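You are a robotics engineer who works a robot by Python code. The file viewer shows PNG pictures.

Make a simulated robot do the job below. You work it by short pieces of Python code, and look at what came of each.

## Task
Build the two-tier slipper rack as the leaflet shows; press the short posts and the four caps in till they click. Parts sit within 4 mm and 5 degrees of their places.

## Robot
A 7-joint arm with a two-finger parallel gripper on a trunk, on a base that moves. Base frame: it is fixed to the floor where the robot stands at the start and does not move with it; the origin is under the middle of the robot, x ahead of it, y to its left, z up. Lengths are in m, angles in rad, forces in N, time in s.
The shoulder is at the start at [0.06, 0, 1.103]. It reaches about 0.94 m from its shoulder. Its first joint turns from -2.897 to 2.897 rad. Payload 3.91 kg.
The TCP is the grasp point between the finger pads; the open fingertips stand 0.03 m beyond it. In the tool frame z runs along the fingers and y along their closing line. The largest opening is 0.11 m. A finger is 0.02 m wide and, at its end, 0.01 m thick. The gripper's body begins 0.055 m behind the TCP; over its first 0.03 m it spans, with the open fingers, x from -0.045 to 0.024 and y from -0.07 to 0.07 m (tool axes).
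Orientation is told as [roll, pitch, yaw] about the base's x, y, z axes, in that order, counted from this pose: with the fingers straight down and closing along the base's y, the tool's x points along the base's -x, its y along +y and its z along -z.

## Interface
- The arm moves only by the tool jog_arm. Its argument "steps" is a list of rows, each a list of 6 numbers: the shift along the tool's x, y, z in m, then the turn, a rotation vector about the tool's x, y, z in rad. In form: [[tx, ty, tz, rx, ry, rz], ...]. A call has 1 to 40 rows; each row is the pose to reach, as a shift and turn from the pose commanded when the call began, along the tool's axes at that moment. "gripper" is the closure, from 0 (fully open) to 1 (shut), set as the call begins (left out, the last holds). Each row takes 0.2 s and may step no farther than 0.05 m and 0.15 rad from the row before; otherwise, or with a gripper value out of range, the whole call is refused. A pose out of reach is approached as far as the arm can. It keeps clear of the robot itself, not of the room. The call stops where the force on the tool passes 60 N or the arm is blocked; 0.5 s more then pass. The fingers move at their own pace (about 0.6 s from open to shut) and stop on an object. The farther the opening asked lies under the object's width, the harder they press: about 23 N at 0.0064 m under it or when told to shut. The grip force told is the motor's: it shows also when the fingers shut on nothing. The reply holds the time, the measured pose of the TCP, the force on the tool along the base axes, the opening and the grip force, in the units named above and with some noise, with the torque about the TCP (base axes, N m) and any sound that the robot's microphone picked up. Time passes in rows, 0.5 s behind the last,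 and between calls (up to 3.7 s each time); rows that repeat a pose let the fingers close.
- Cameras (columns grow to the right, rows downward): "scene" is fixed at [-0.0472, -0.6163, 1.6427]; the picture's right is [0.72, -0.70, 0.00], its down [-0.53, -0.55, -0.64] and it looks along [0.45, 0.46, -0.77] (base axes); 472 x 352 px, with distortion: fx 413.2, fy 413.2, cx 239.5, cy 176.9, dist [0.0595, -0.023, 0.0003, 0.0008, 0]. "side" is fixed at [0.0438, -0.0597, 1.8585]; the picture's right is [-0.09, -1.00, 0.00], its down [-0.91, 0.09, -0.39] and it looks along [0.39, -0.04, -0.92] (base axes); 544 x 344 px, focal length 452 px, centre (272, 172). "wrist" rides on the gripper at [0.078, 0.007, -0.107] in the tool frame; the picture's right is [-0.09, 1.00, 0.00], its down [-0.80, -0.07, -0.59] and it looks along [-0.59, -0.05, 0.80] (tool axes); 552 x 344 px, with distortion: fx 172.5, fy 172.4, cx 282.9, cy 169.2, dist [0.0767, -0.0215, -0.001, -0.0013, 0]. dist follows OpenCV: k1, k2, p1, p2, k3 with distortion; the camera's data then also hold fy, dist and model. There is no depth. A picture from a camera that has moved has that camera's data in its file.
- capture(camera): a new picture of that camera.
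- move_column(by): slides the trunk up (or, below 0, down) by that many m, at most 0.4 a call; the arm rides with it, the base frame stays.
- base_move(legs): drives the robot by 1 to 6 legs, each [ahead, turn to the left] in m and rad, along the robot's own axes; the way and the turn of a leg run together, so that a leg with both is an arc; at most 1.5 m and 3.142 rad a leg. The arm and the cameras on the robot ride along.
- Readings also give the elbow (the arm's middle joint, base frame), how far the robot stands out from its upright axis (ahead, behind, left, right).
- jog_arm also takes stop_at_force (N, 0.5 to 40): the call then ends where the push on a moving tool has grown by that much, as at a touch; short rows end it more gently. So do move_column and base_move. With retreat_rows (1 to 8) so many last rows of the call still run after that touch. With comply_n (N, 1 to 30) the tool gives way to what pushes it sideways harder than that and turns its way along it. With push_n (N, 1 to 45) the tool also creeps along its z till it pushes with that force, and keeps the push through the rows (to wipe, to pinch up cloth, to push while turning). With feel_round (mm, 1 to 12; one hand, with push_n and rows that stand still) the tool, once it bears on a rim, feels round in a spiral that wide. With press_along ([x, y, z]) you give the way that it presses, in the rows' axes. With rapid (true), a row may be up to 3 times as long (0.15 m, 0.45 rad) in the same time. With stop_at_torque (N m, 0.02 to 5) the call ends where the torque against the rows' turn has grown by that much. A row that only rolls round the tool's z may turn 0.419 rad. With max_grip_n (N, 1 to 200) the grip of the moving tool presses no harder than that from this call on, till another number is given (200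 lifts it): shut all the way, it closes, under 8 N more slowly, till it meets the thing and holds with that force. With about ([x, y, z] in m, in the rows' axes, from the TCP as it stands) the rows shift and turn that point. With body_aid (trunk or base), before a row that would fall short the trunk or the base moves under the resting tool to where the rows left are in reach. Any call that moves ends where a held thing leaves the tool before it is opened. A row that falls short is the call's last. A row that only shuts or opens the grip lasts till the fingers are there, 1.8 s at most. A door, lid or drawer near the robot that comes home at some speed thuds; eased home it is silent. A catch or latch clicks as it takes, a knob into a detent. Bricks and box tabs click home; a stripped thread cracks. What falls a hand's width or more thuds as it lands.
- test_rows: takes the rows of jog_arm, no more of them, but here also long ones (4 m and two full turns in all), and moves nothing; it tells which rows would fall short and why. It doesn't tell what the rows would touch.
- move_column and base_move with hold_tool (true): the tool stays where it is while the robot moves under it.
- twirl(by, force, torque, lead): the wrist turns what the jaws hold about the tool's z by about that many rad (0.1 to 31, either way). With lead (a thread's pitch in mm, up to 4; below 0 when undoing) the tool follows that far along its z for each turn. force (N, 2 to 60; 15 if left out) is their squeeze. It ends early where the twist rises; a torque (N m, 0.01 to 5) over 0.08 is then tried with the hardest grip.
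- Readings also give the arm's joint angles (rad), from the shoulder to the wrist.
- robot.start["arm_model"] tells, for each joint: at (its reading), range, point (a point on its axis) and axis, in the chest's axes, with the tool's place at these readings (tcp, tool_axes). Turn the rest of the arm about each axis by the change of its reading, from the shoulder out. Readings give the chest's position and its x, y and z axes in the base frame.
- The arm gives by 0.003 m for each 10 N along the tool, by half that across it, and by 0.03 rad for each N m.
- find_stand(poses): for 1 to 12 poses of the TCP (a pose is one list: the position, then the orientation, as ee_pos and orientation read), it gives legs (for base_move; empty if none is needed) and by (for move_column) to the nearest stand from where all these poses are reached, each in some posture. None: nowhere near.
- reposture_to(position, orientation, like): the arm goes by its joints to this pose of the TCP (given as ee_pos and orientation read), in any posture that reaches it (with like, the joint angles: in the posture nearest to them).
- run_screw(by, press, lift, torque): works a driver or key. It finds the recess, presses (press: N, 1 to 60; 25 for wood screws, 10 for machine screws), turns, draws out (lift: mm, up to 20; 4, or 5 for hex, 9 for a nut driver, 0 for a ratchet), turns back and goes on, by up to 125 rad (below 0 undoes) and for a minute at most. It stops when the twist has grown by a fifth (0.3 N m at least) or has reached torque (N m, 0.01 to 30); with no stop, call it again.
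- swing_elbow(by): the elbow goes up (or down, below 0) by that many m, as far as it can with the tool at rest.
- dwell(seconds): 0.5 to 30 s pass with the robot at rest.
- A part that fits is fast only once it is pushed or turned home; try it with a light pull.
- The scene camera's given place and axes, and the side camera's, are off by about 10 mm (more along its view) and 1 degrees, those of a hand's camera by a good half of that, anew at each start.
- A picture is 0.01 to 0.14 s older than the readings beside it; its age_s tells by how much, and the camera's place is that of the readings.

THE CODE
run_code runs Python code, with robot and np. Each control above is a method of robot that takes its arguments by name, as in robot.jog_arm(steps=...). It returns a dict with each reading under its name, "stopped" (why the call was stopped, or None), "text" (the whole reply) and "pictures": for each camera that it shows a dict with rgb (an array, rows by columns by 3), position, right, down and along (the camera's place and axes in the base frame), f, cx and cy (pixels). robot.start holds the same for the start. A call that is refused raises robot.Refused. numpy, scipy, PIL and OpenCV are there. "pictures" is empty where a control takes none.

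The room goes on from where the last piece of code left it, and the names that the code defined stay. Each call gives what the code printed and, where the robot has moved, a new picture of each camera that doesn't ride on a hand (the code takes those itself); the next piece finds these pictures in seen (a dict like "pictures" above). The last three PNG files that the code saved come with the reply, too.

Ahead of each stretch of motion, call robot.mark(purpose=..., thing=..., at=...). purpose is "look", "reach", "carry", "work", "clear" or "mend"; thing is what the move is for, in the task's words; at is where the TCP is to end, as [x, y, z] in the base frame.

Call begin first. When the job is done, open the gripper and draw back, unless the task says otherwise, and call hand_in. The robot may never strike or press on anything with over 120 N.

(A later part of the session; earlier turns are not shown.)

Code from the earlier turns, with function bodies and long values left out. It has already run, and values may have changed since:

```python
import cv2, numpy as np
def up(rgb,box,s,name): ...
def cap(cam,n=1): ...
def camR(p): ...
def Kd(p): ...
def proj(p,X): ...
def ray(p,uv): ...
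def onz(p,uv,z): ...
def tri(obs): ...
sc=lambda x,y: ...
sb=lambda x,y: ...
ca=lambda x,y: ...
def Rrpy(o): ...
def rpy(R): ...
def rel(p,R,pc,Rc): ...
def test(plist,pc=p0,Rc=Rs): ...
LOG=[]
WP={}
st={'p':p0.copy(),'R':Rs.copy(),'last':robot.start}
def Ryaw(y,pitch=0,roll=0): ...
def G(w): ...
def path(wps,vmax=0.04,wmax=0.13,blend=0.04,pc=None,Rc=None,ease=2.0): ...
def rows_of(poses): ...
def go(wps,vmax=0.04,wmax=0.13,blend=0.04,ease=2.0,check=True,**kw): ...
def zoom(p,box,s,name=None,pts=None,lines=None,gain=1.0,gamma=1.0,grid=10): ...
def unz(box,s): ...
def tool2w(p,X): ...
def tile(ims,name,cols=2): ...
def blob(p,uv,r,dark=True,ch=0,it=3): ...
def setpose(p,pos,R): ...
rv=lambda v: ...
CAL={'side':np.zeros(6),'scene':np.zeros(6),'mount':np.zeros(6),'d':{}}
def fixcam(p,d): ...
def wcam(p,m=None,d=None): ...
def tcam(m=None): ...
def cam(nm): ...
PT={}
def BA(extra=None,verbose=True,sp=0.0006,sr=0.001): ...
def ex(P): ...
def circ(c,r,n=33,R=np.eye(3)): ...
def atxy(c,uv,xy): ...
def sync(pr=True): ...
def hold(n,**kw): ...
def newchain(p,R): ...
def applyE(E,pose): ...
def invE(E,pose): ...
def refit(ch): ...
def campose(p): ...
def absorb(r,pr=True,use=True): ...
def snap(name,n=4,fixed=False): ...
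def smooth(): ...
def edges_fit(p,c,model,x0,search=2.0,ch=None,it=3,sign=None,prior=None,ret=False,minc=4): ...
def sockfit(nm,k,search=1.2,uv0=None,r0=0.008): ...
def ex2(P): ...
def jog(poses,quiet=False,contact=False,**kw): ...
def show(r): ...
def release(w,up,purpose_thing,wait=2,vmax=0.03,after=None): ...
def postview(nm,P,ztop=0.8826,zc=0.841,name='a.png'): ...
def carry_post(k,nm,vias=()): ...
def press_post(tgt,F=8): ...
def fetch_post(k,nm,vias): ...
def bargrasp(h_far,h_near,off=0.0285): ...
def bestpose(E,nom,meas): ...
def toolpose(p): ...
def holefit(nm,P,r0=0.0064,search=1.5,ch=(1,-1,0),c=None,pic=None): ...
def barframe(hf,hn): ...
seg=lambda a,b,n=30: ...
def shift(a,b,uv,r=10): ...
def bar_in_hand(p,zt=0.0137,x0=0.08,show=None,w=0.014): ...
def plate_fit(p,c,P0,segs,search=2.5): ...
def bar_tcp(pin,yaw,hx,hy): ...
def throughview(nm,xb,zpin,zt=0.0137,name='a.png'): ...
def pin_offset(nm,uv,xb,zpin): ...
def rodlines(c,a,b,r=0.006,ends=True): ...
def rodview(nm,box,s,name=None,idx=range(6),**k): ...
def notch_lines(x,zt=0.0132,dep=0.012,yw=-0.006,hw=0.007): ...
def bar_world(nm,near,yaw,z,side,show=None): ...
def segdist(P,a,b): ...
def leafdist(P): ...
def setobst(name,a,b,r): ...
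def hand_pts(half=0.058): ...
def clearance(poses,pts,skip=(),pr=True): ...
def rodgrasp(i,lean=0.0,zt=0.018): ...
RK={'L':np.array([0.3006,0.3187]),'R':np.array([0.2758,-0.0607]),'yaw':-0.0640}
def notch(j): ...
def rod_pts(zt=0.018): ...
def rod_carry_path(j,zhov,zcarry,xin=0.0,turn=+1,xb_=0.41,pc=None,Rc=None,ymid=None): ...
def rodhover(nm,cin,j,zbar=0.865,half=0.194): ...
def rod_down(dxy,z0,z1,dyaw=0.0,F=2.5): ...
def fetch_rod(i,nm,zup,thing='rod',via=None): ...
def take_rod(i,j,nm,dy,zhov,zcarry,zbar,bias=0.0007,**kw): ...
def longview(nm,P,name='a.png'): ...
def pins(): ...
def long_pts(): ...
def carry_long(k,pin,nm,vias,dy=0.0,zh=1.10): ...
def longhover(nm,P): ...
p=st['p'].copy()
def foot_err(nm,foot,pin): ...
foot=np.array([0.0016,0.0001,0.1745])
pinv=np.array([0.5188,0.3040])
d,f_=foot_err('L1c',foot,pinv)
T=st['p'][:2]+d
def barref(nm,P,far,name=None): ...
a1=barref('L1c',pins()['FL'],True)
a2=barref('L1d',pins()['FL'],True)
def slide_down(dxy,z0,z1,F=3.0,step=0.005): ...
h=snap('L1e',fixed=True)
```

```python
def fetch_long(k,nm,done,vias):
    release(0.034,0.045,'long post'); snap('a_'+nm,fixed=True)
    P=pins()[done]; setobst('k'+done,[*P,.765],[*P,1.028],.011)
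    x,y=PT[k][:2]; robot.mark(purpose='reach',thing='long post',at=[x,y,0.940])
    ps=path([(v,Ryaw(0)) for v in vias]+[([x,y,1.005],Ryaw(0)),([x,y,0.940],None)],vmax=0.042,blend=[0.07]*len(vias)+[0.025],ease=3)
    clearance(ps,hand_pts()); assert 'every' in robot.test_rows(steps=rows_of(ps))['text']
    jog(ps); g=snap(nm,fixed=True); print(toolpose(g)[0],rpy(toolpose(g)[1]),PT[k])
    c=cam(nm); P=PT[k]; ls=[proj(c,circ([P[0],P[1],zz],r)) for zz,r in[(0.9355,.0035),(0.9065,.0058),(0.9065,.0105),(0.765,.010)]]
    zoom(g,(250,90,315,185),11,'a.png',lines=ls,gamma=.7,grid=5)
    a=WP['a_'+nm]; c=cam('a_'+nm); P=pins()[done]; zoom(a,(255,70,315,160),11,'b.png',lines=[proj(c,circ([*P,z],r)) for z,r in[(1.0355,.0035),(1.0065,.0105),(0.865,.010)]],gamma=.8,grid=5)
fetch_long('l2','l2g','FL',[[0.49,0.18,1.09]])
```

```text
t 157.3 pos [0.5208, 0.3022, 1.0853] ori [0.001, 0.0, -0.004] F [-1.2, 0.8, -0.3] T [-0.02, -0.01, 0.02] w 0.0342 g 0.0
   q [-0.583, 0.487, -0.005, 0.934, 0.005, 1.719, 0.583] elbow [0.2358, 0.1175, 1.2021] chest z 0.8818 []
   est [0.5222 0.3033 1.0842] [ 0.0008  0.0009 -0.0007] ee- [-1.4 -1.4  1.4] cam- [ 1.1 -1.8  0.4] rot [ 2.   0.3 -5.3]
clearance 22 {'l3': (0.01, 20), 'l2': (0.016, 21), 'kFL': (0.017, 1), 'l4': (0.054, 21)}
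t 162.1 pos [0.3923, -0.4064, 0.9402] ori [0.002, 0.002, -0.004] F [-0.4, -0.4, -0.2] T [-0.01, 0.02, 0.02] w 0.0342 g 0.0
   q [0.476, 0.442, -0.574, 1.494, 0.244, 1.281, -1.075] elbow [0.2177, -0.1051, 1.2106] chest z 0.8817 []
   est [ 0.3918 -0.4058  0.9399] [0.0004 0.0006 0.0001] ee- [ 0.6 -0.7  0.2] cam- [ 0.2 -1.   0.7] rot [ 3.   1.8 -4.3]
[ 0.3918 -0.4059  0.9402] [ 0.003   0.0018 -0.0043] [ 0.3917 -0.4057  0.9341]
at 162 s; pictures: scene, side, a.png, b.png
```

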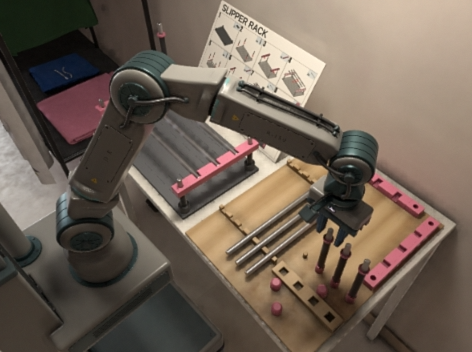

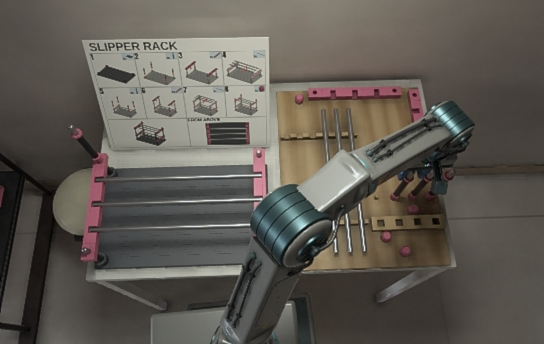

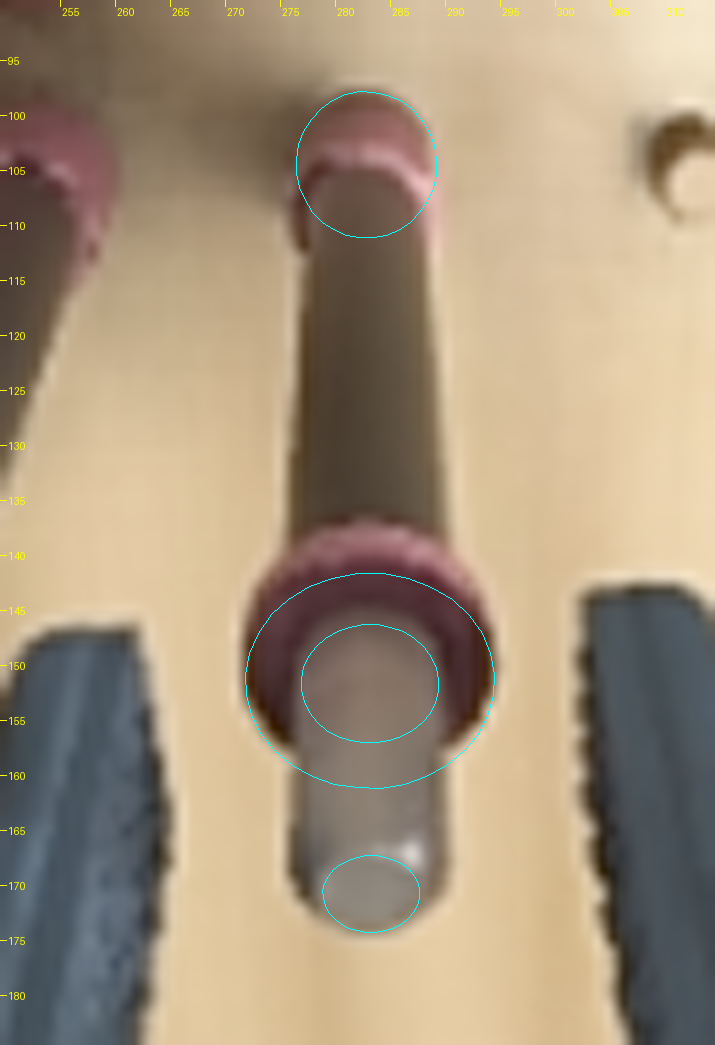

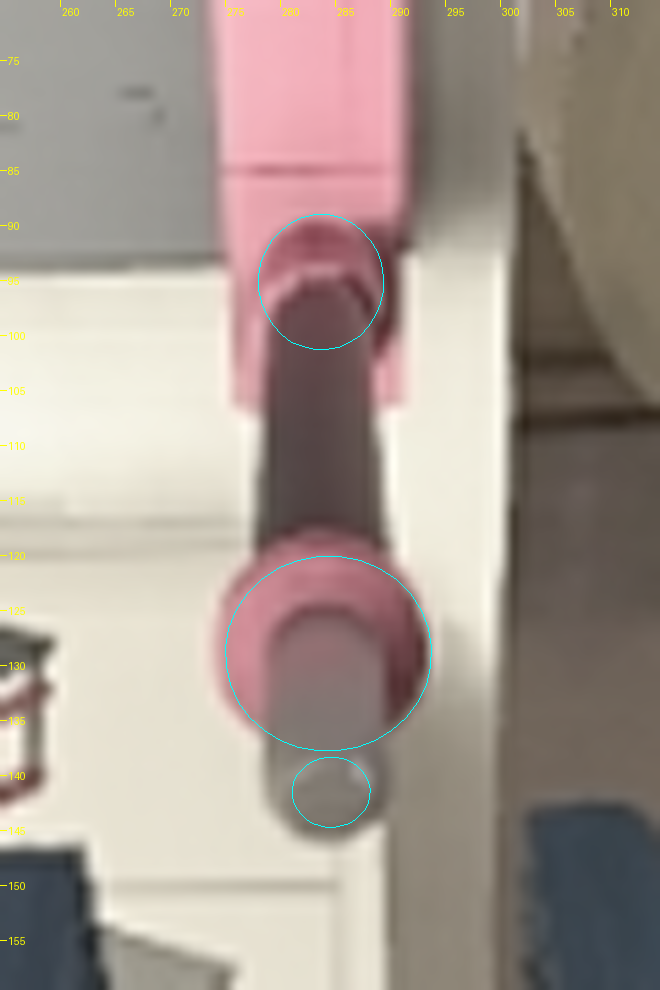

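```python
def longhover(nm,P):
    h=WP[nm+'c']; c=cam(nm+'c'); t,R=toolpose(h); print(t,rpy(R)); zf=toolpose(WP[nm+'b'])[0][2]-0.765
    x,rms,_=barref(nm+'c',P,P[0]>0.4); print('bar fit',x,rms,'zf',zf); P=x[:2]
    ls=[proj(c,circ([*P,.886],.0035)),proj(c,circ([*P,.865],.0066)),proj(tcam(),circ([0,0,zf],.010))]
    i1=zoom(h,(267,82,299,118),24,lines=ls,gamma=.8,grid=5); i2=zoom(WP[nm+'b'],(267,82,299,118),24,lines=ls[2:3],gamma=.8,grid=5); tile([i1,i2],'a.png')
    st['pinv']=P; st['zf']=zf
carry_long('l2','NL','L2',[[0.385,-0.17,1.11]],zh=1.105)
```

```text
t 162.7 pos [0.3923, -0.4063, 0.9403] ori [0.002, 0.0, -0.004] F [0.6, 0.5, 0.3] T [-0.05, -0.01, -0.02] w 0.0109 g 23.1
   q [0.476, 0.442, -0.574, 1.494, 0.244, 1.281, -1.075] elbow [0.2177, -0.1051, 1.2106] chest z 0.8817 ['mean force: [-0.08, 0.09, -0.19]']
   est [ 0.3918 -0.4058  0.9399] [0.0004 0.0006 0.0001] ee- [ 0.5 -0.5  0.4] cam- [ 0.2 -0.8  1. ] rot [ 2.6  0.1 -4.3]
clearance 22 {'l3': (0.039, 0), 'kNL': (0.046, 21)}
clearance 22 {'l3': (0.04, 0)}
t 168.0 pos [0.3, 0.3196, 1.106] ori [0.002, 0.0, -0.004] F [0.2, 0.1, -0.6] T [-0.02, 0.01, 0.05] w 0.0109 g 23.1
   q [-0.412, 0.04, 0.536, 1.497, -0.017, 1.607, 0.951] elbow [0.0957, 0.0383, 1.2586] chest z 0.8817 []
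   est [0.3007 0.3187 1.1052] [ 0.0001  0.0003 -0.0005] ee- [-0.6  0.9  1. ] cam- [0.  0.1 0.8] rot [ 1.9  1.5 -4.4]
[0.3004 0.3191 1.1056] [ 0.0019  0.0016 -0.0044]
bar fit [ 0.2986  0.3181 -0.0828] 0.32243163137317044 zf 0.1752365109112184
at 168 s; pictures: scene, side, a.png
```

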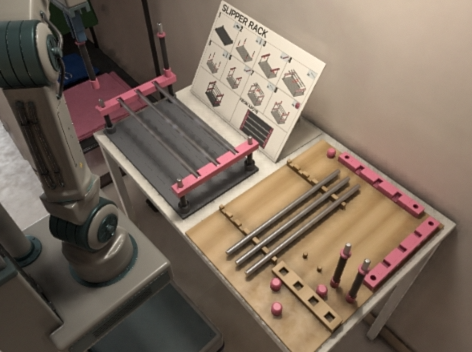

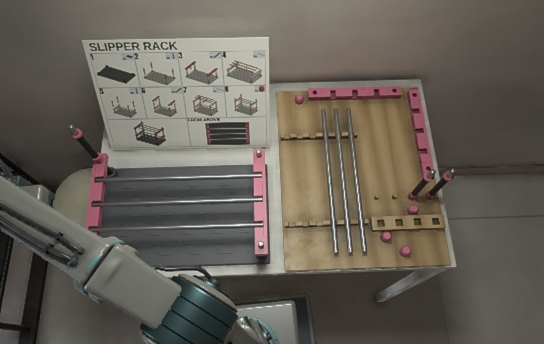

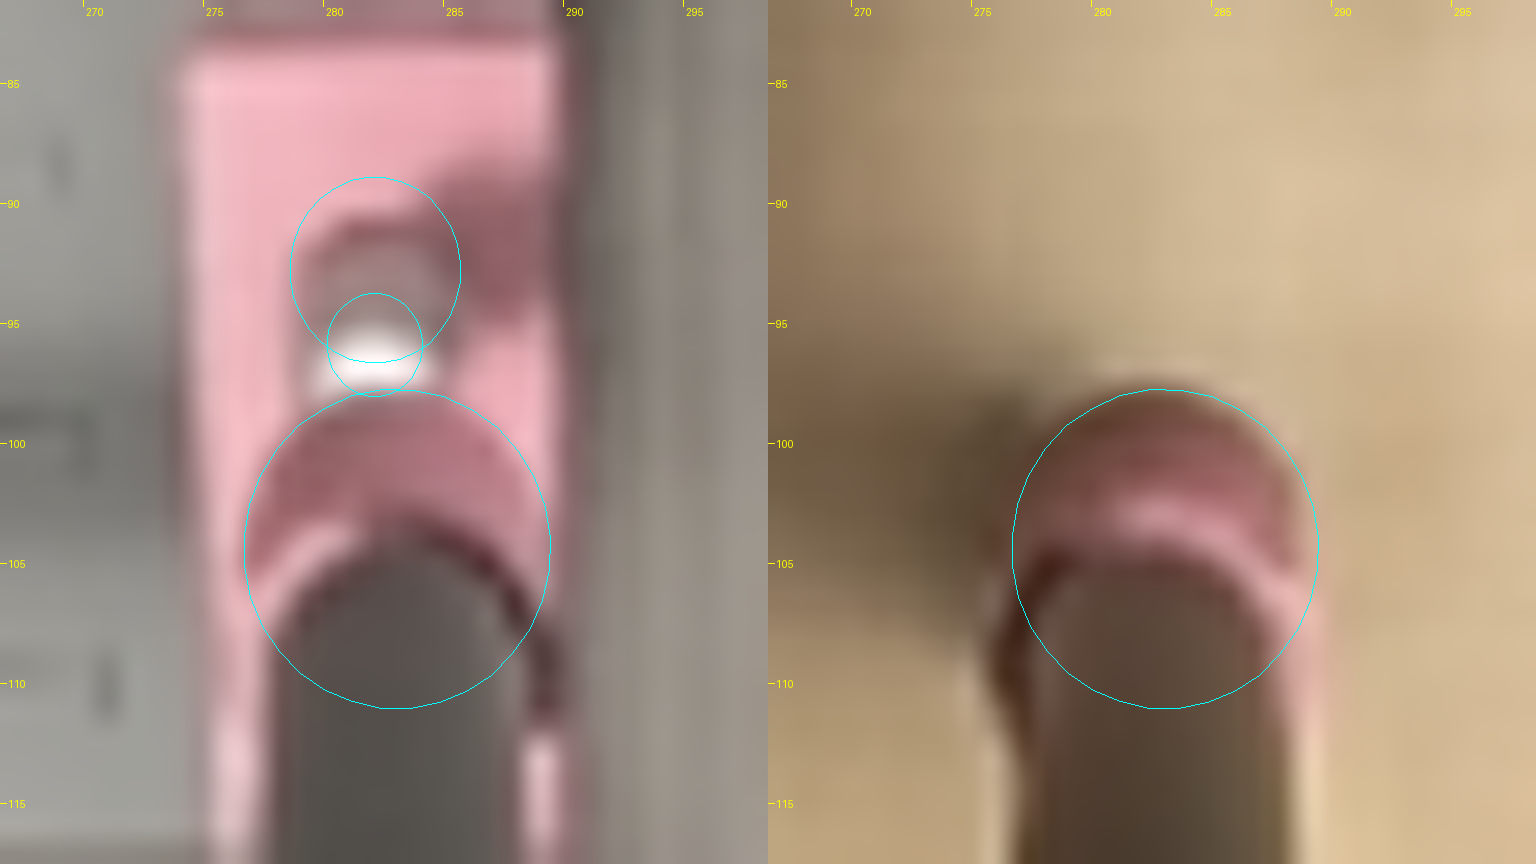

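```python
def place_long(nm,uvpin,fx,fy=0.0):
    foot=np.array([fx,fy,st['zf']]); pinv=onz(cam(nm+'c'),[uvpin],0.886)[0][:2]
    d,f_=foot_err(nm+'c',foot,pinv); print('pin',pinv,'corr',d)
    T=st['p'][:2]+d; go([([*T,0.886+st['zf']+0.005],None)],vmax=0.015,quiet=True)
    snap(nm+'d'); d2,f2=foot_err(nm+'d',foot,pinv); print('left over',d2,f2,rpy(toolpose(WP[nm+'d'])[1]))
    z0=0.886+st['zf']+0.002
    r=slide_down(np.clip(d2*0.5,-.001,.001),z0,z0-0.030); h=snap(nm+'e',fixed=True); print('foot z',st['p'][2]-st['zf'])
    zoom(h,(255,60,315,160),8,'a.png',gamma=.8); return st['p'][2]-st['zf']
zf=place_long('L2',(282.1,97.25),0.0002)
if zf<0.8675: fetch_long('l3','l3g','NL',[[0.33,0.15,1.09]])
```

```text
pin [0.3008 0.3178] corr [ 0.0009 -0.0017]
left over [-0.0002  0.0002] [0.3009 0.3176 0.8903] [ 0.001   0.0016 -0.0043]
t 171.2 pos [0.301, 0.3182, 1.0391] ori [-0.002, -0.001, -0.003] F [0.3, 0.9, 1.4] T [0.23, 0.02, 0.0] w 0.0109 g 23.0
   q [-0.408, 0.03, 0.529, 1.696, -0.016, 1.421, 0.942] elbow [0.0929, 0.0362, 1.2588] chest z 0.8816 ["stopped in row 7: the force on the tool changed by as much as was asked; the commanded pose now lies on the row's line, as far along as the tool got"]
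   est [0.3016 0.3171 1.0393] [-0.0003  0.0001 -0.0007] ee- [-0.6  1.1 -0.2] cam- [-0.8  1.8  0.2] rot [-0.3  0.1 -2.1]
foot z 0.8640555910233554
t 173.3 pos [0.301, 0.3182, 1.0847] ori [0.0, 0.001, -0.003] F [-0.1, 0.0, 0.2] T [0.01, -0.05, -0.01] w 0.0342 g 0.0
   q [-0.41, 0.03, 0.527, 1.567, -0.014, 1.548, 0.941] elbow [0.0936, 0.0333, 1.2593] chest z 0.8816 []
   est [0.3016 0.3173 1.0846] [ 0.0002  0.0009 -0.0015] ee- [-0.6  1.1  0.4] cam- [-1.1 -0.5  2.5] rot [ 0.3  0.3 -2.9]
clearance 23 {'l4': (0.01, 21), 'l3': (0.016, 22), 'kNL': (0.017, 1)}
t 178.3 pos [0.3895, -0.4508, 0.9428] ori [0.0, -0.001, -0.002] F [0.1, -0.2, 0.6] T [0.01, 0.03, -0.05] w 0.0342 g 0.1
   q [0.571, 0.538, -0.574, 1.344, 0.29, 1.342, -1.143] elbow [0.2385, -0.1351, 1.1904] chest z 0.8817 []
   est [ 0.3888 -0.4506  0.9409] [-0.0008  0.0006 -0.0004] ee- [ 0.4 -0.4  2.8] cam- [ 1.7 -1.1  3. ] rot [-0.1  0.  -2.5]
[ 0.3895 -0.4508  0.9419] [-0.0001  0.     -0.0025] [ 0.3891 -0.4504  0.934 ]
at 178 s; pictures: scene, side, a.png, b.png
```

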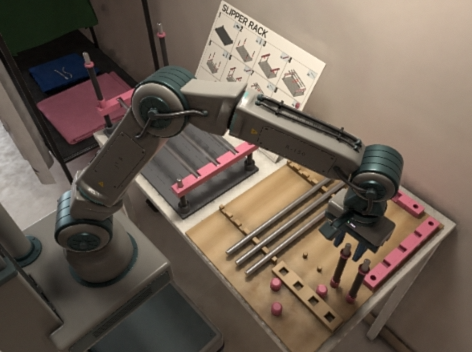

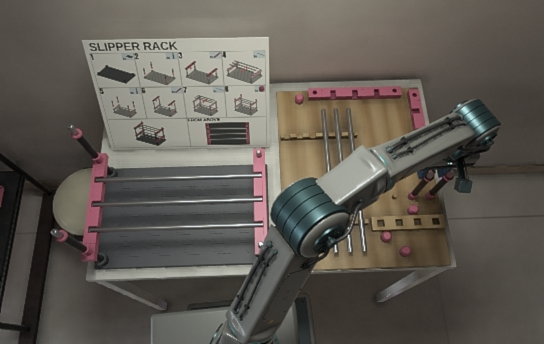

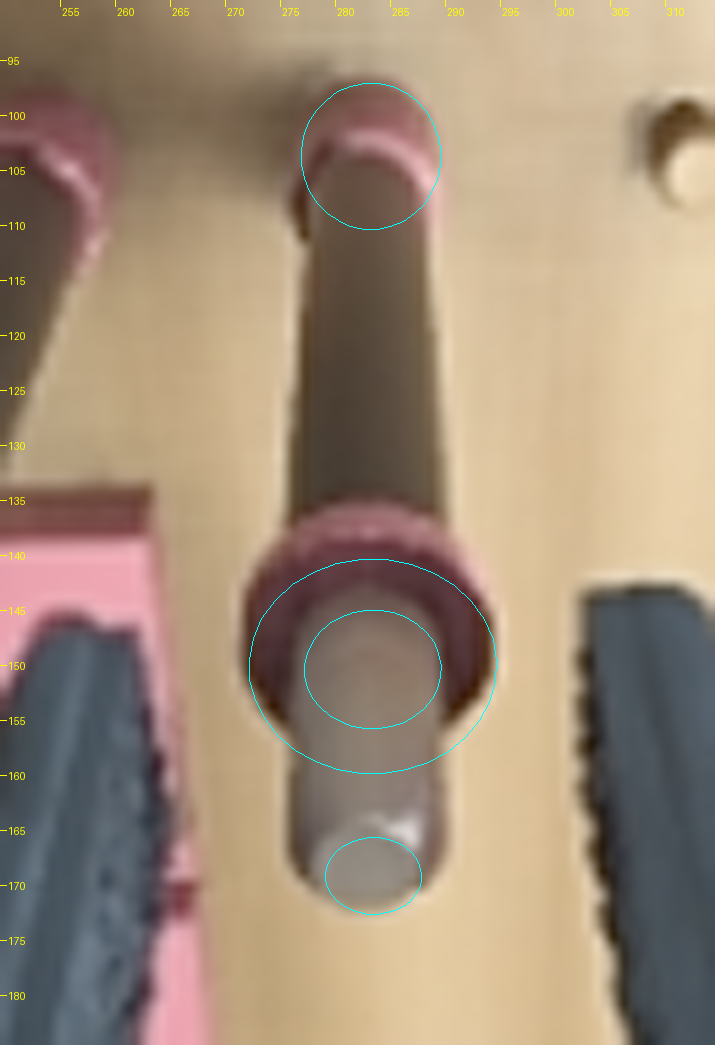

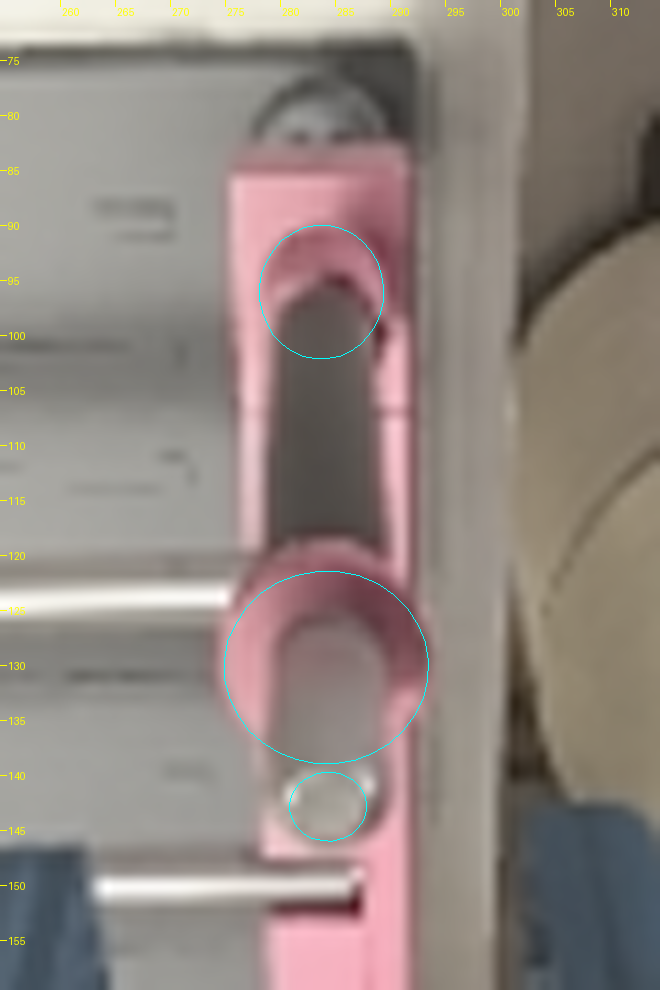

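```python
def longhover(nm,P):
    h=WP[nm+'c']; c=cam(nm+'c'); t,R=toolpose(h); print(t,rpy(R)); zf=toolpose(WP[nm+'b'])[0][2]-0.765
    ls=[proj(c,circ([*P,.886],.0035)),proj(c,circ([*P,.865],.0066)),proj(tcam(),circ([0,0,zf],.010))]; print('pin predicted at',proj(c,[*P,.886]))
    i1=zoom(h,(267,82,299,118),24,lines=ls,gamma=.8,grid=5); i2=zoom(WP[nm+'b'],(267,82,299,118),24,lines=ls[2:3],gamma=.8,grid=5); tile([i1,i2],'a.png')
    st['pinv']=P; st['zf']=zf
carry_long('l3','FR','L3',[[0.44,-0.25,1.11]],zh=1.112)
```

```text
t 178.9 pos [0.3899, -0.4508, 0.9428] ori [0.0, -0.001, -0.002] F [0.5, 0.6, -0.3] T [0.01, 0.03, 0.02] w 0.0106 g 23.1
   q [0.571, 0.539, -0.574, 1.344, 0.29, 1.342, -1.141] elbow [0.2385, -0.1351, 1.1904] chest z 0.8817 ['mean force: [0.13, -0.14, 0.46]']
   est [ 0.3888 -0.4506  0.9409] [-0.0008  0.0006 -0.0004] ee- [ 1.1 -0.2  1.9] cam- [ 2.2 -0.9  2. ] rot [ 0.5 -0.6 -2. ]
clearance 14 {'l4': (0.037, 0), 'kFR': (0.053, 13)}
clearance 14 {'l4': (0.038, 0)}
t 182.6 pos [0.4951, -0.0738, 1.1128] ori [0.0, -0.001, -0.003] F [-0.3, 0.8, -0.2] T [-0.01, 0.0, 0.02] w 0.0106 g 22.7
   q [-0.148, 0.162, -0.382, 1.337, 0.061, 1.655, -0.22] elbow [0.1587, -0.0002, 1.2511] chest z 0.8817 []
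   est [ 0.4949 -0.0747  1.1121] [-0.0001 -0.0004 -0.    ] ee- [0.2 0.9 0.8] cam- [0.8 1.1 0.5] rot [ 0.4 -0.5 -2.6]
[ 0.4952 -0.0742  1.1124] [ 0.0004 -0.0005 -0.0026]
pin predicted at [[282.6717  95.4436]]
at 183 s; pictures: scene, side, a.png
```

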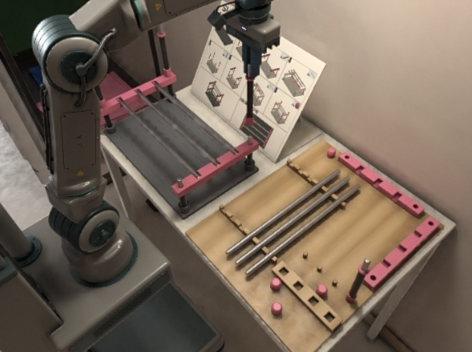

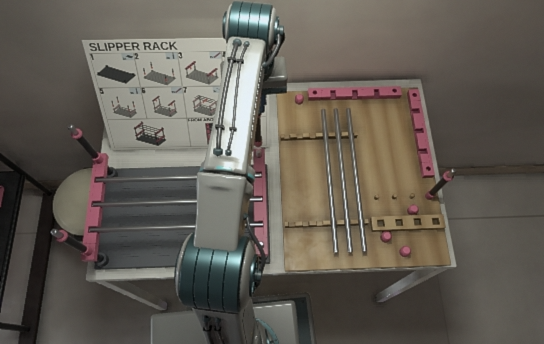

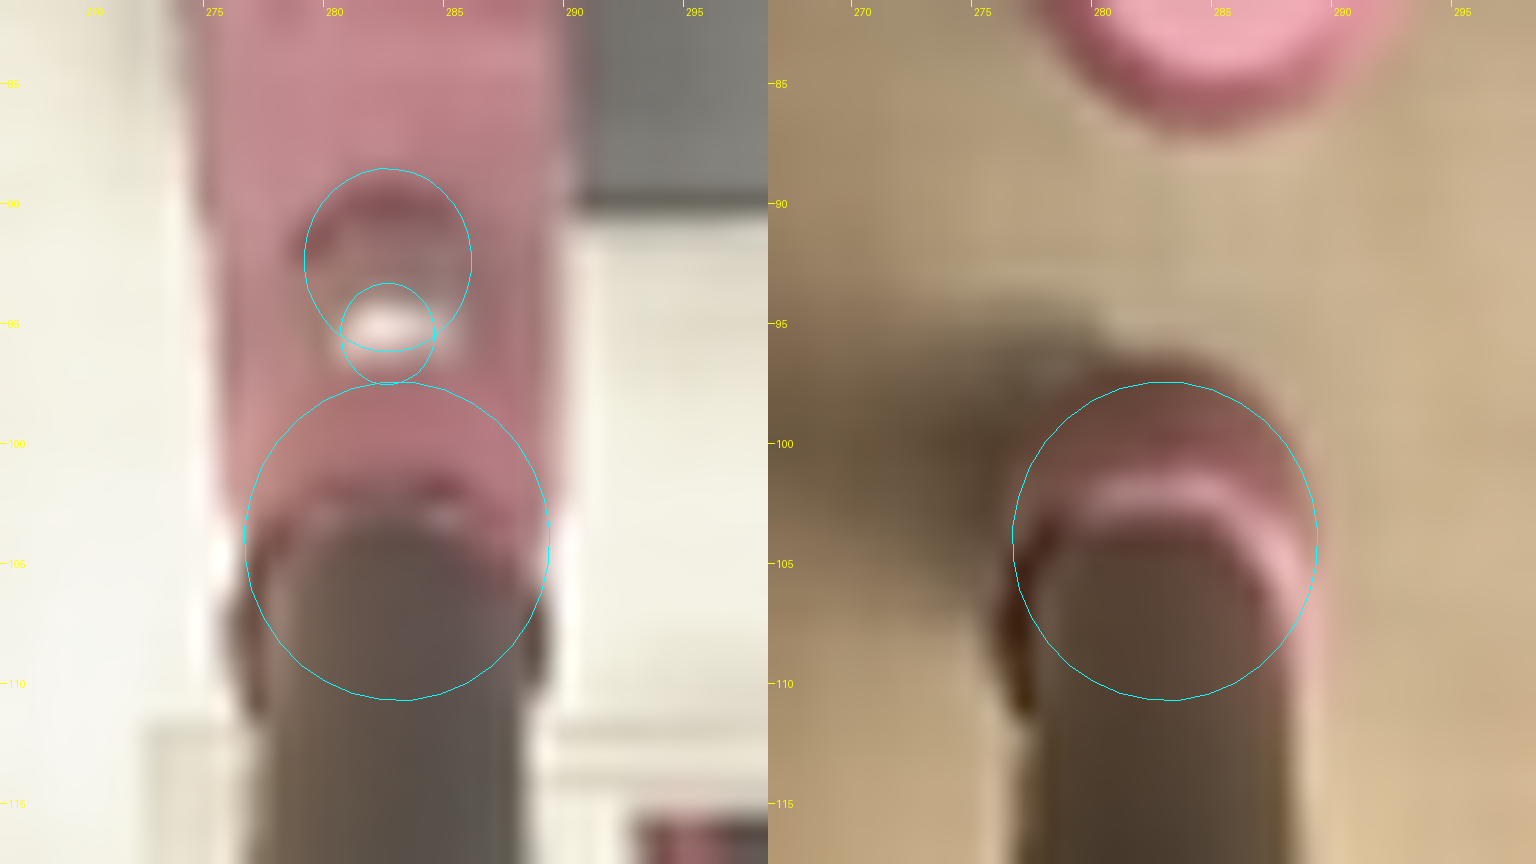

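```python
zf=place_long('L3',(282.6,95.9),0.0015,-0.0003)
if zf<0.8675: fetch_long('l4','l4g','FR',[[0.465,-0.19,1.09]])
```

```text
pin [ 0.4956 -0.0749] corr [ 0.0018 -0.0005]
left over [0.0003 0.0008] [ 0.4953 -0.0757  0.8913] [ 0.0002 -0.0002 -0.0028]
t 185.9 pos [0.4976, -0.0732, 1.0415] ori [0.0, -0.001, -0.002] F [0.4, -0.7, 0.3] T [-0.01, -0.01, -0.01] w 0.0106 g 23.0
   q [-0.154, 0.152, -0.37, 1.552, 0.054, 1.449, -0.216] elbow [0.1554, 0.0024, 1.2515] chest z 0.8817 ["stopped in row 7: the force on the tool changed by as much as was asked; the commanded pose now lies on the row's line, as far along as the tool got"]
   est [ 0.4969 -0.075   1.0414] [ 0.0002 -0.001  -0.0003] ee- [0.7 1.8 0.1] cam- [ 0.9 -0.2 -0.1] rot [-0.1  1.2 -2.8]
foot z 0.8645670150482333
t 187.6 pos [0.4968, -0.0744, 1.0876] ori [0.0, -0.001, -0.002] F [0.4, 0.2, 0.4] T [-0.03, 0.04, 0.0] w 0.0338 g 0.1
   q [-0.145, 0.157, -0.368, 1.415, 0.056, 1.58, -0.216] elbow [0.1569, 0.0006, 1.2502] chest z 0.8817 []
   est [ 0.4971 -0.0748  1.0867] [-0.     -0.001  -0.0003] ee- [-0.1  0.6  1.2] cam- [1.4 0.4 2.2] rot [-0.7 -0.2 -2.6]
clearance 15 {'l4': (0.016, 14), 'kFR': (0.019, 1)}
t 191.0 pos [0.3878, -0.4946, 0.9391] ori [0.0, -0.001, -0.003] F [0.1, -0.4, 0.0] T [0.04, 0.02, -0.05] w 0.0338 g 0.0
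   q [0.668, 0.641, -0.562, 1.183, 0.328, 1.405, -1.189] elbow [0.2461, -0.1723, 1.1662] chest z 0.8816 []
   est [ 0.3864 -0.4951  0.9401] [-0.0002  0.     -0.0001] ee- [ 1.4  0.7 -0.9] cam- [ 0.4  0.9 -0.1] rot [-0.1  0.6 -2.5]
[ 0.3868 -0.4948  0.9398] [-0.0001  0.0006 -0.0025] [ 0.3864 -0.4953  0.934 ]
at 191 s; pictures: scene, side, a.png, b.png
```

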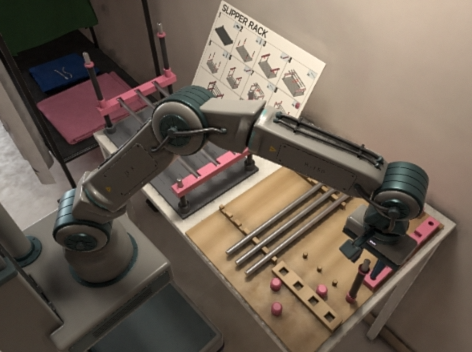

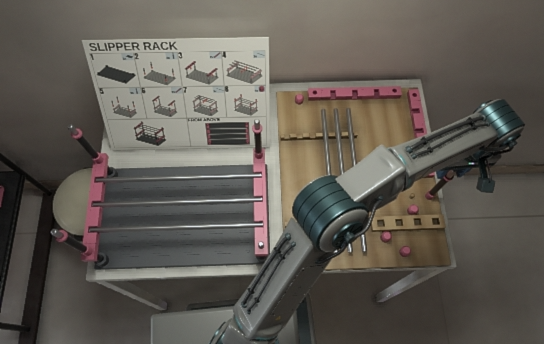

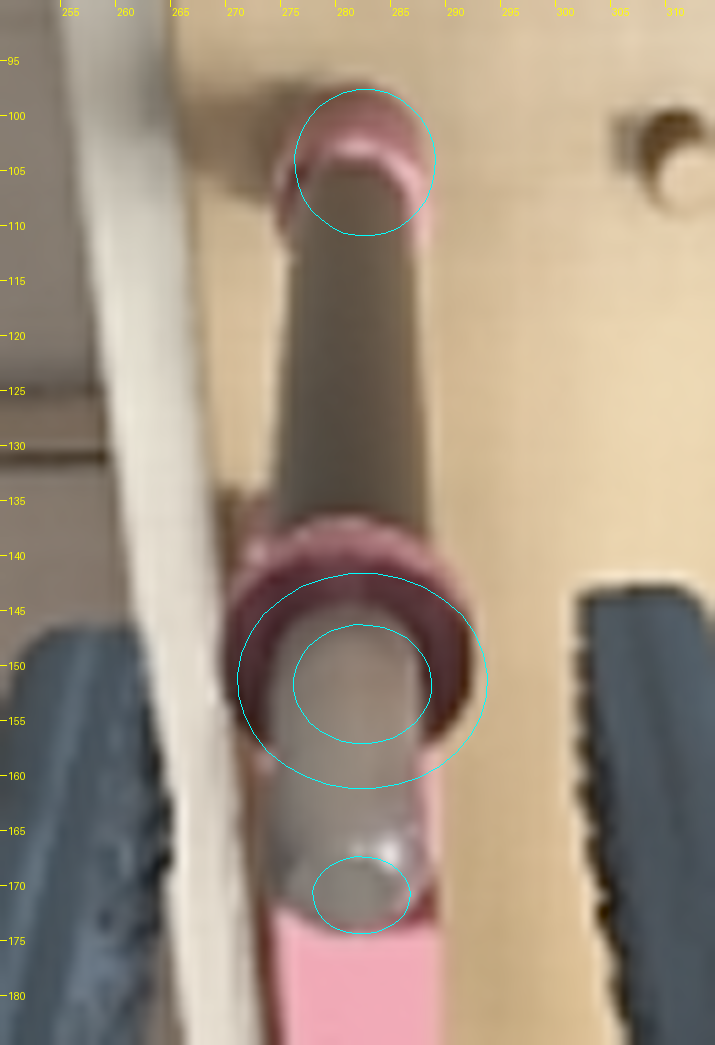

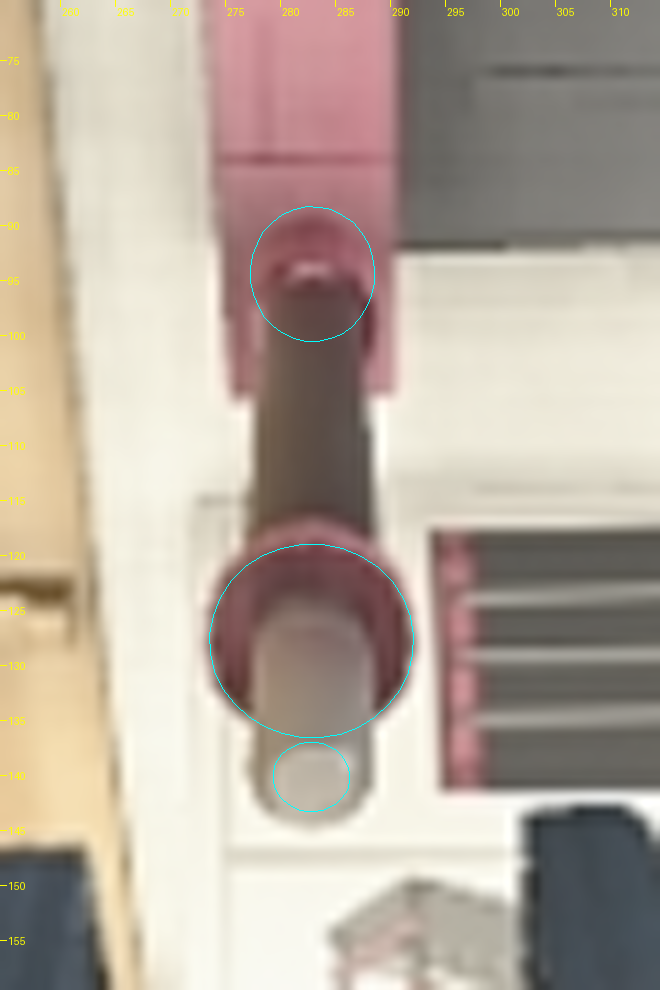

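```python
carry_long('l4','NR','L4',[[0.335,-0.28,1.11]],dy=-0.0018,zh=1.112)
```

```text
t 191.7 pos [0.3868, -0.4957, 0.9397] ori [-0.001, 0.0, 0.001] F [-0.2, -0.7, 0.2] T [0.05, 0.0, -0.01] w 0.011 g 23.3
   q [0.674, 0.644, -0.559, 1.175, 0.328, 1.408, -1.194] elbow [0.2449, -0.1732, 1.1665] chest z 0.8816 ['mean force: [0.1, 0.15, 0.65]']
   est [ 0.3864 -0.4969  0.9401] [-0.0002  0.     -0.0001] ee- [ 0.4  1.2 -0.4] cam- [ 1.3 -0.2 -0.7] rot [-0.7 -0.5  1.8]
clearance 15 {'kNR': (0.053, 14)}
clearance 15 {}
t 195.6 pos [0.277, -0.0609, 1.1121] ori [-0.001, 0.0, 0.001] F [-0.1, -0.4, -0.9] T [-0.02, 0.0, 0.04] w 0.011 g 22.9
   q [0.127, -0.422, -0.086, 1.89, -0.037, 1.672, -0.211] elbow [-0.0607, 0.0123, 1.245] chest z 0.8816 []
   est [ 0.2761 -0.0607  1.112 ] [-0.0003  0.      0.0001] ee- [ 1.2 -0.2  0.1] cam- [ 1.2 -0.1 -0.6] rot [-1.2  0.2  1.6]
[ 0.2765 -0.0609  1.1119] [-0.0012  0.0002  0.0016]
pin predicted at [[283.2637  95.3236]]
at 196 s; pictures: scene, side, a.png
```

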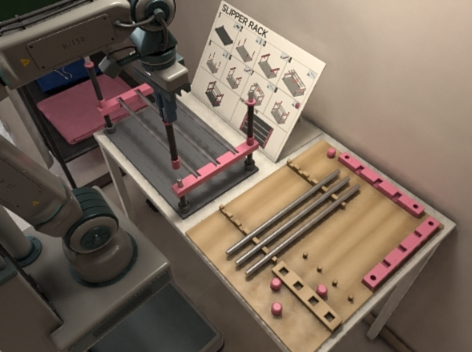

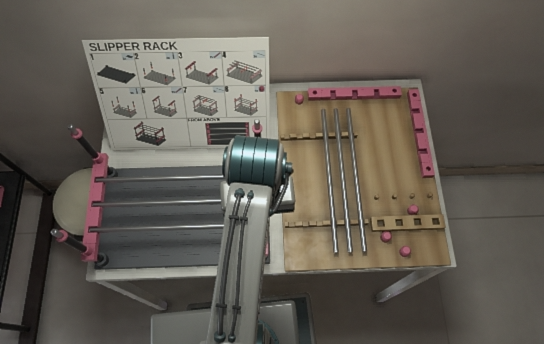

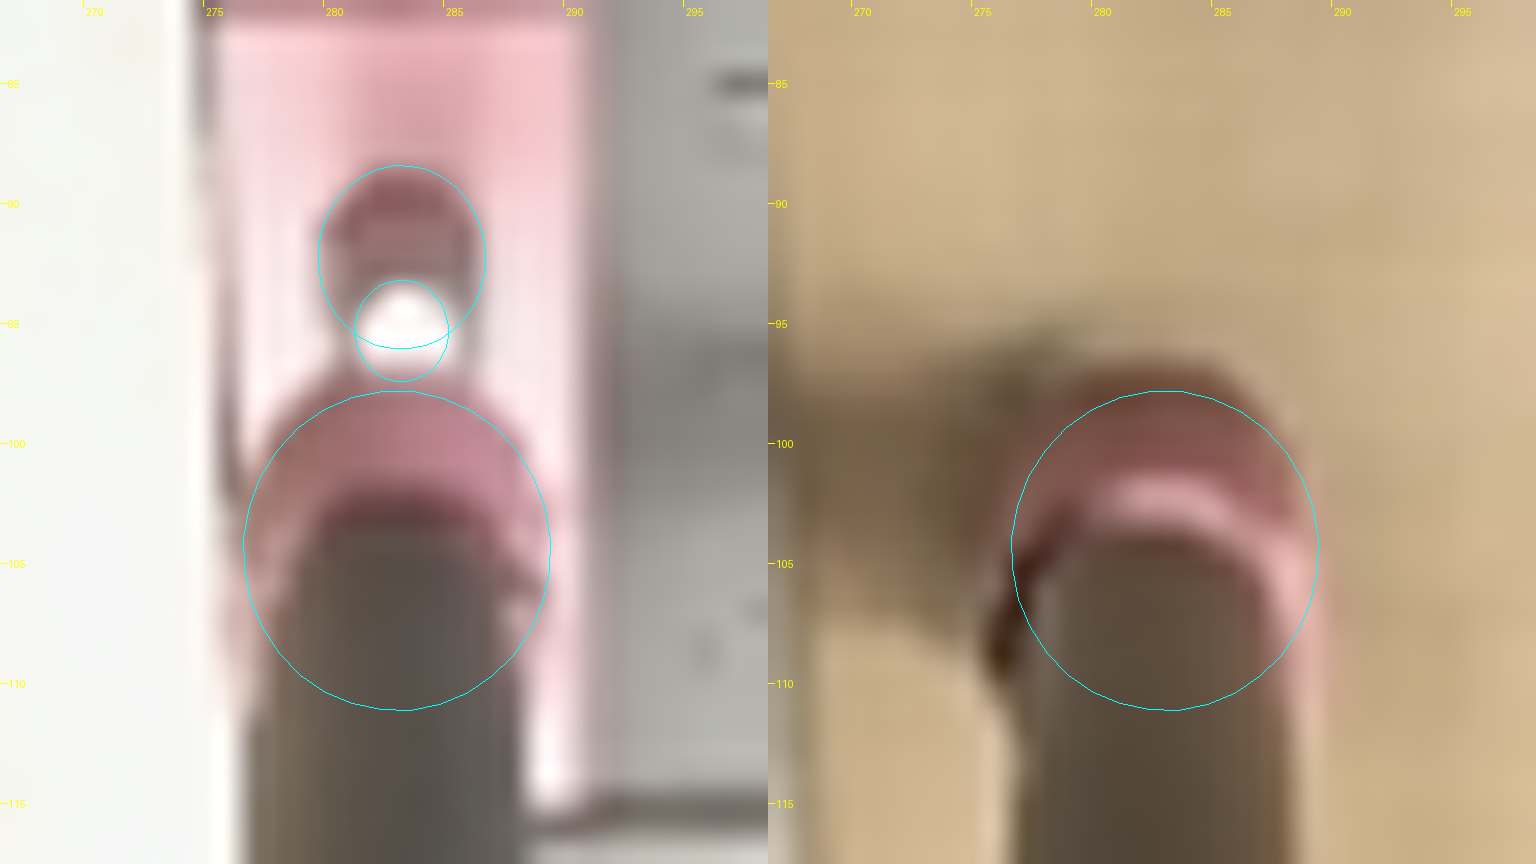

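```python
zf=place_long('L4',(283.35,95.4),0.0017,-0.0003)
up0=(st['p']+[0,0,0.05],Ryaw(0))
def tst(poses):
    try: return robot.test_rows(steps=rows_of(poses))['text']
    except Exception as e: return 'ERR '+str(e)
gD,yD=bargrasp(PT['D1'],PT['D2'],0.03); gA,yA=bargrasp(PT['A2'],PT['A1'],0.03); print(gD,yD,gA,yA)
for nm,g_,y_ in[('D',gD,yD),('A',gA,yA)]:
    for pitch in(0,-0.1,-0.2,-0.3,-0.4):
        R=Ryaw(y_,pitch); tip=np.array([*g_,0.7755]); p=tip-R@[0,0,0.024]
        print(nm,pitch,'wrist',(p-R@[0,0,.205]).round(3),tst([up0,(p+[0,0,0.1],R),(p,R)])[:230])
```

```text
pin [ 0.2759 -0.0606] corr [0.0012 0.0008]
left over [ 0.0002 -0.0001] [ 0.2757 -0.0605  0.8901] [-0.0005  0.0002  0.0007]
t 199.2 pos [0.2775, -0.0593, 1.0393] ori [-0.001, 0.0, 0.001] F [-0.8, 0.4, 0.2] T [-0.01, 0.0, 0.02] w 0.011 g 23.2
   q [0.127, -0.44, -0.089, 2.108, -0.038, 1.471, -0.206] elbow [-0.0681, 0.012, 1.2402] chest z 0.8815 ["stopped in row 7: the force on the tool changed by as much as was asked; the commanded pose now lies on the row's line, as far along as the tool got"]
   est [ 0.2775 -0.06    1.0391] [-0.     -0.0001 -0.    ] ee- [-0.   0.7  0.2] cam- [ 0.8 -0.5 -0.2] rot [-0.7 -0.6  0.9]
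foot z 0.8642435331048025
[ 0.5331 -0.5091] -0.059629357487701234 [ 0.7012 -0.3255] -1.6377544143840241
D 0 wrist [ 0.533 -0.509  1.004] every row is in reach
D -0.1 wrist [ 0.51  -0.508  1.003] every row is in reach
D -0.2 wrist [ 0.488 -0.506  1.   ] every row is in reach
D -0.3 wrist [ 0.466 -0.505  0.994] every row is in reach
D -0.4 wrist [ 0.444 -0.504  0.986] every row is in reach
A 0 wrist [ 0.701 -0.326  1.004] would fall short: row 2, 3 (row 2: the arm is stretched; short by 0.024 m and 0.07 rad; another posture of the arm reaches the last pose; with body_aid the robot looks for a place from which the rows are in reach)
A -0.1 wrist [ 0.703 -0.303  1.003] would fall short: row 2 (row 2: the arm is stretched; short by 0.012 m and 0.035 rad; another posture of the arm reaches the last pose; with body_aid the robot looks for a place from which the rows are in reach)
A -0.2 wrist [ 0.704 -0.28   1.   ] every row is in reach
A -0.3 wrist [ 0.706 -0.258  0.994] every row is in reach
A -0.4 wrist [ 0.707 -0.237  0.986] every row is in reach
at 199 s; pictures: scene, side, a.png
```

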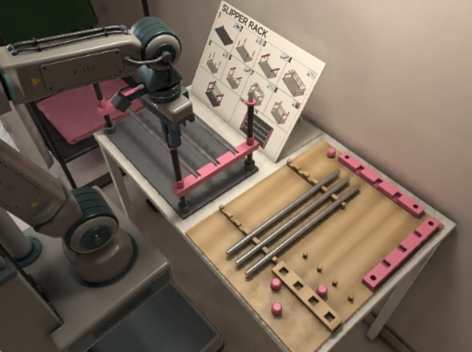

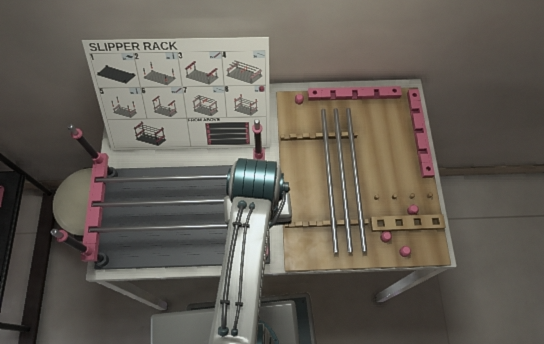

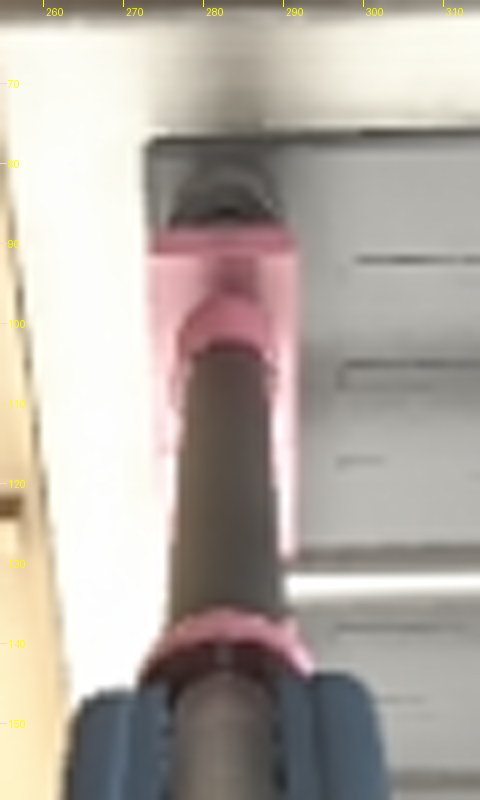

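```python
AM=robot.start['arm_model']; A_at=np.array(AM['at']); A_pt=np.array(AM['point']); A_ax=np.array(AM['axis']); A_ax/=np.linalg.norm(A_ax,axis=1,keepdims=True); A_rng=np.array(AM['range'])
A_tcp=np.array(AM['tcp']); A_R=np.array(AM['tool_axes']).T
def FK(q,cz):
    R=np.eye(3); t=np.array([0,0,cz],float); P=[];Ax=[]
    for i in range(7):
        P.append(R@A_pt[i]+t); Ax.append(R@A_ax[i]); Ri=rv(A_ax[i]*(q[i]-A_at[i]))
        t=t+R@(A_pt[i]-Ri@A_pt[i]); R=R@Ri
    return np.array(P),np.array(Ax),R@A_tcp+t,R@A_R
r=st['last']; P,Ax,tp,Rt=FK(r['joint angles'],r['chest position'][2]); print(tp,r['ee_pos'],P[3],r['elbow'])
print(robot.test_rows(steps=rows_of([up0])).keys())
def caps(q,cz):
    P,Ax,tp,Rt=FK(q,cz)
    return [('shoulder',P[1]-Ax[1]*0.035,P[1]+Ax[1]*0.035,0.065),('upper',P[1],P[3],0.06),('elbow',P[3]-Ax[3]*0.03,P[3]+Ax[3]*0.03,0.062),('fore',P[3],P[5],0.048),('wrist',P[5]-Ax[5]*0.02,P[5]+Ax[5]*0.02,0.046),('hand',P[5],tp-Rt[:,2]*0.12,0.042)]
def capoutline(c,a,b,r):
    ls=[]; 
    for e in(a,b):
        v=e-c['position']; v/=np.linalg.norm(v); e1=np.cross(v,[0,0,1]); e1/=np.linalg.norm(e1); ls.append(proj(c,circ(e,r,R=np.c_[e1,np.cross(v,e1),v])))
    n=np.cross(b-a,a-c['position']); n/=np.linalg.norm(n)
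    return ls+[proj(c,seg(a+s*r*n,b+s*r*n)) for s in(-1,1)]
def findlog(p):
    for _,l in LOG[::-1]:
        if np.allclose(l['ee_pos'],p['ee']): return l
for nm,fn in[('b4','a.png'),('l3g','b.png')]:
    p=WP[nm]; l=findlog(p); ims=[]
    for key,box in[('scene',(30,40,460,300)),('side',(150,40,544,344))]:
        c=fixcam(p[key],CAL[key]); ims.append(zoom(p[key],box,2.4,lines=sum([capoutline(c,a,b,r_) for _,a,b,r_ in caps(l['joint angles'],l['chest position'][2])],[]),gamma=.7,grid=0))
    tile(ims,fn)
```

```text
[ 0.2775 -0.0599  1.0395] [0.2775, -0.0593, 1.0393] [-0.0671  0.0128  1.2414] [-0.0681, 0.012, 1.2402]
dict_keys(['stopped', 'text', 'every row is in reach', 'pictures'])
at 199 s; pictures: scene, side
```

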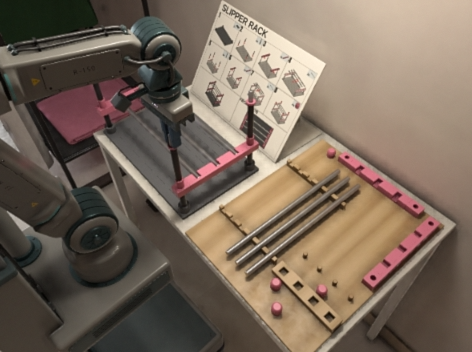

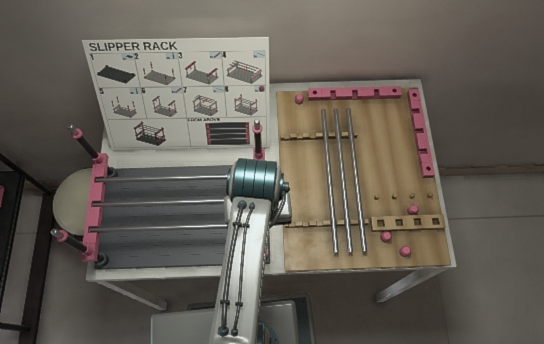

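```python
import os; print(os.listdir('.'))
def armview(nm,fn):
    p=WP[nm]; l=findlog(p); ims=[]
    for key,box in[('scene',(30,40,460,300)),('side',(150,40,544,344))]:
        c=fixcam(p[key],CAL[key]); ims.append(zoom(p[key],box,3,lines=sum([capoutline(c,a,b,r_) for _,a,b,r_ in caps(l['joint angles'],l['chest position'][2])],[]),gamma=.7,grid=0))
    ims[0].save(fn+'1.png'); ims[1].save(fn+'2.png')
armview('b4','arm')
```

```text
['now.json', '.link', '.new', 'a.png', '.mark', 'c.png', '.shown', 'printed.txt', 'pics', 'b.png']
at 199 s; pictures: arm1.png, arm2.png
```

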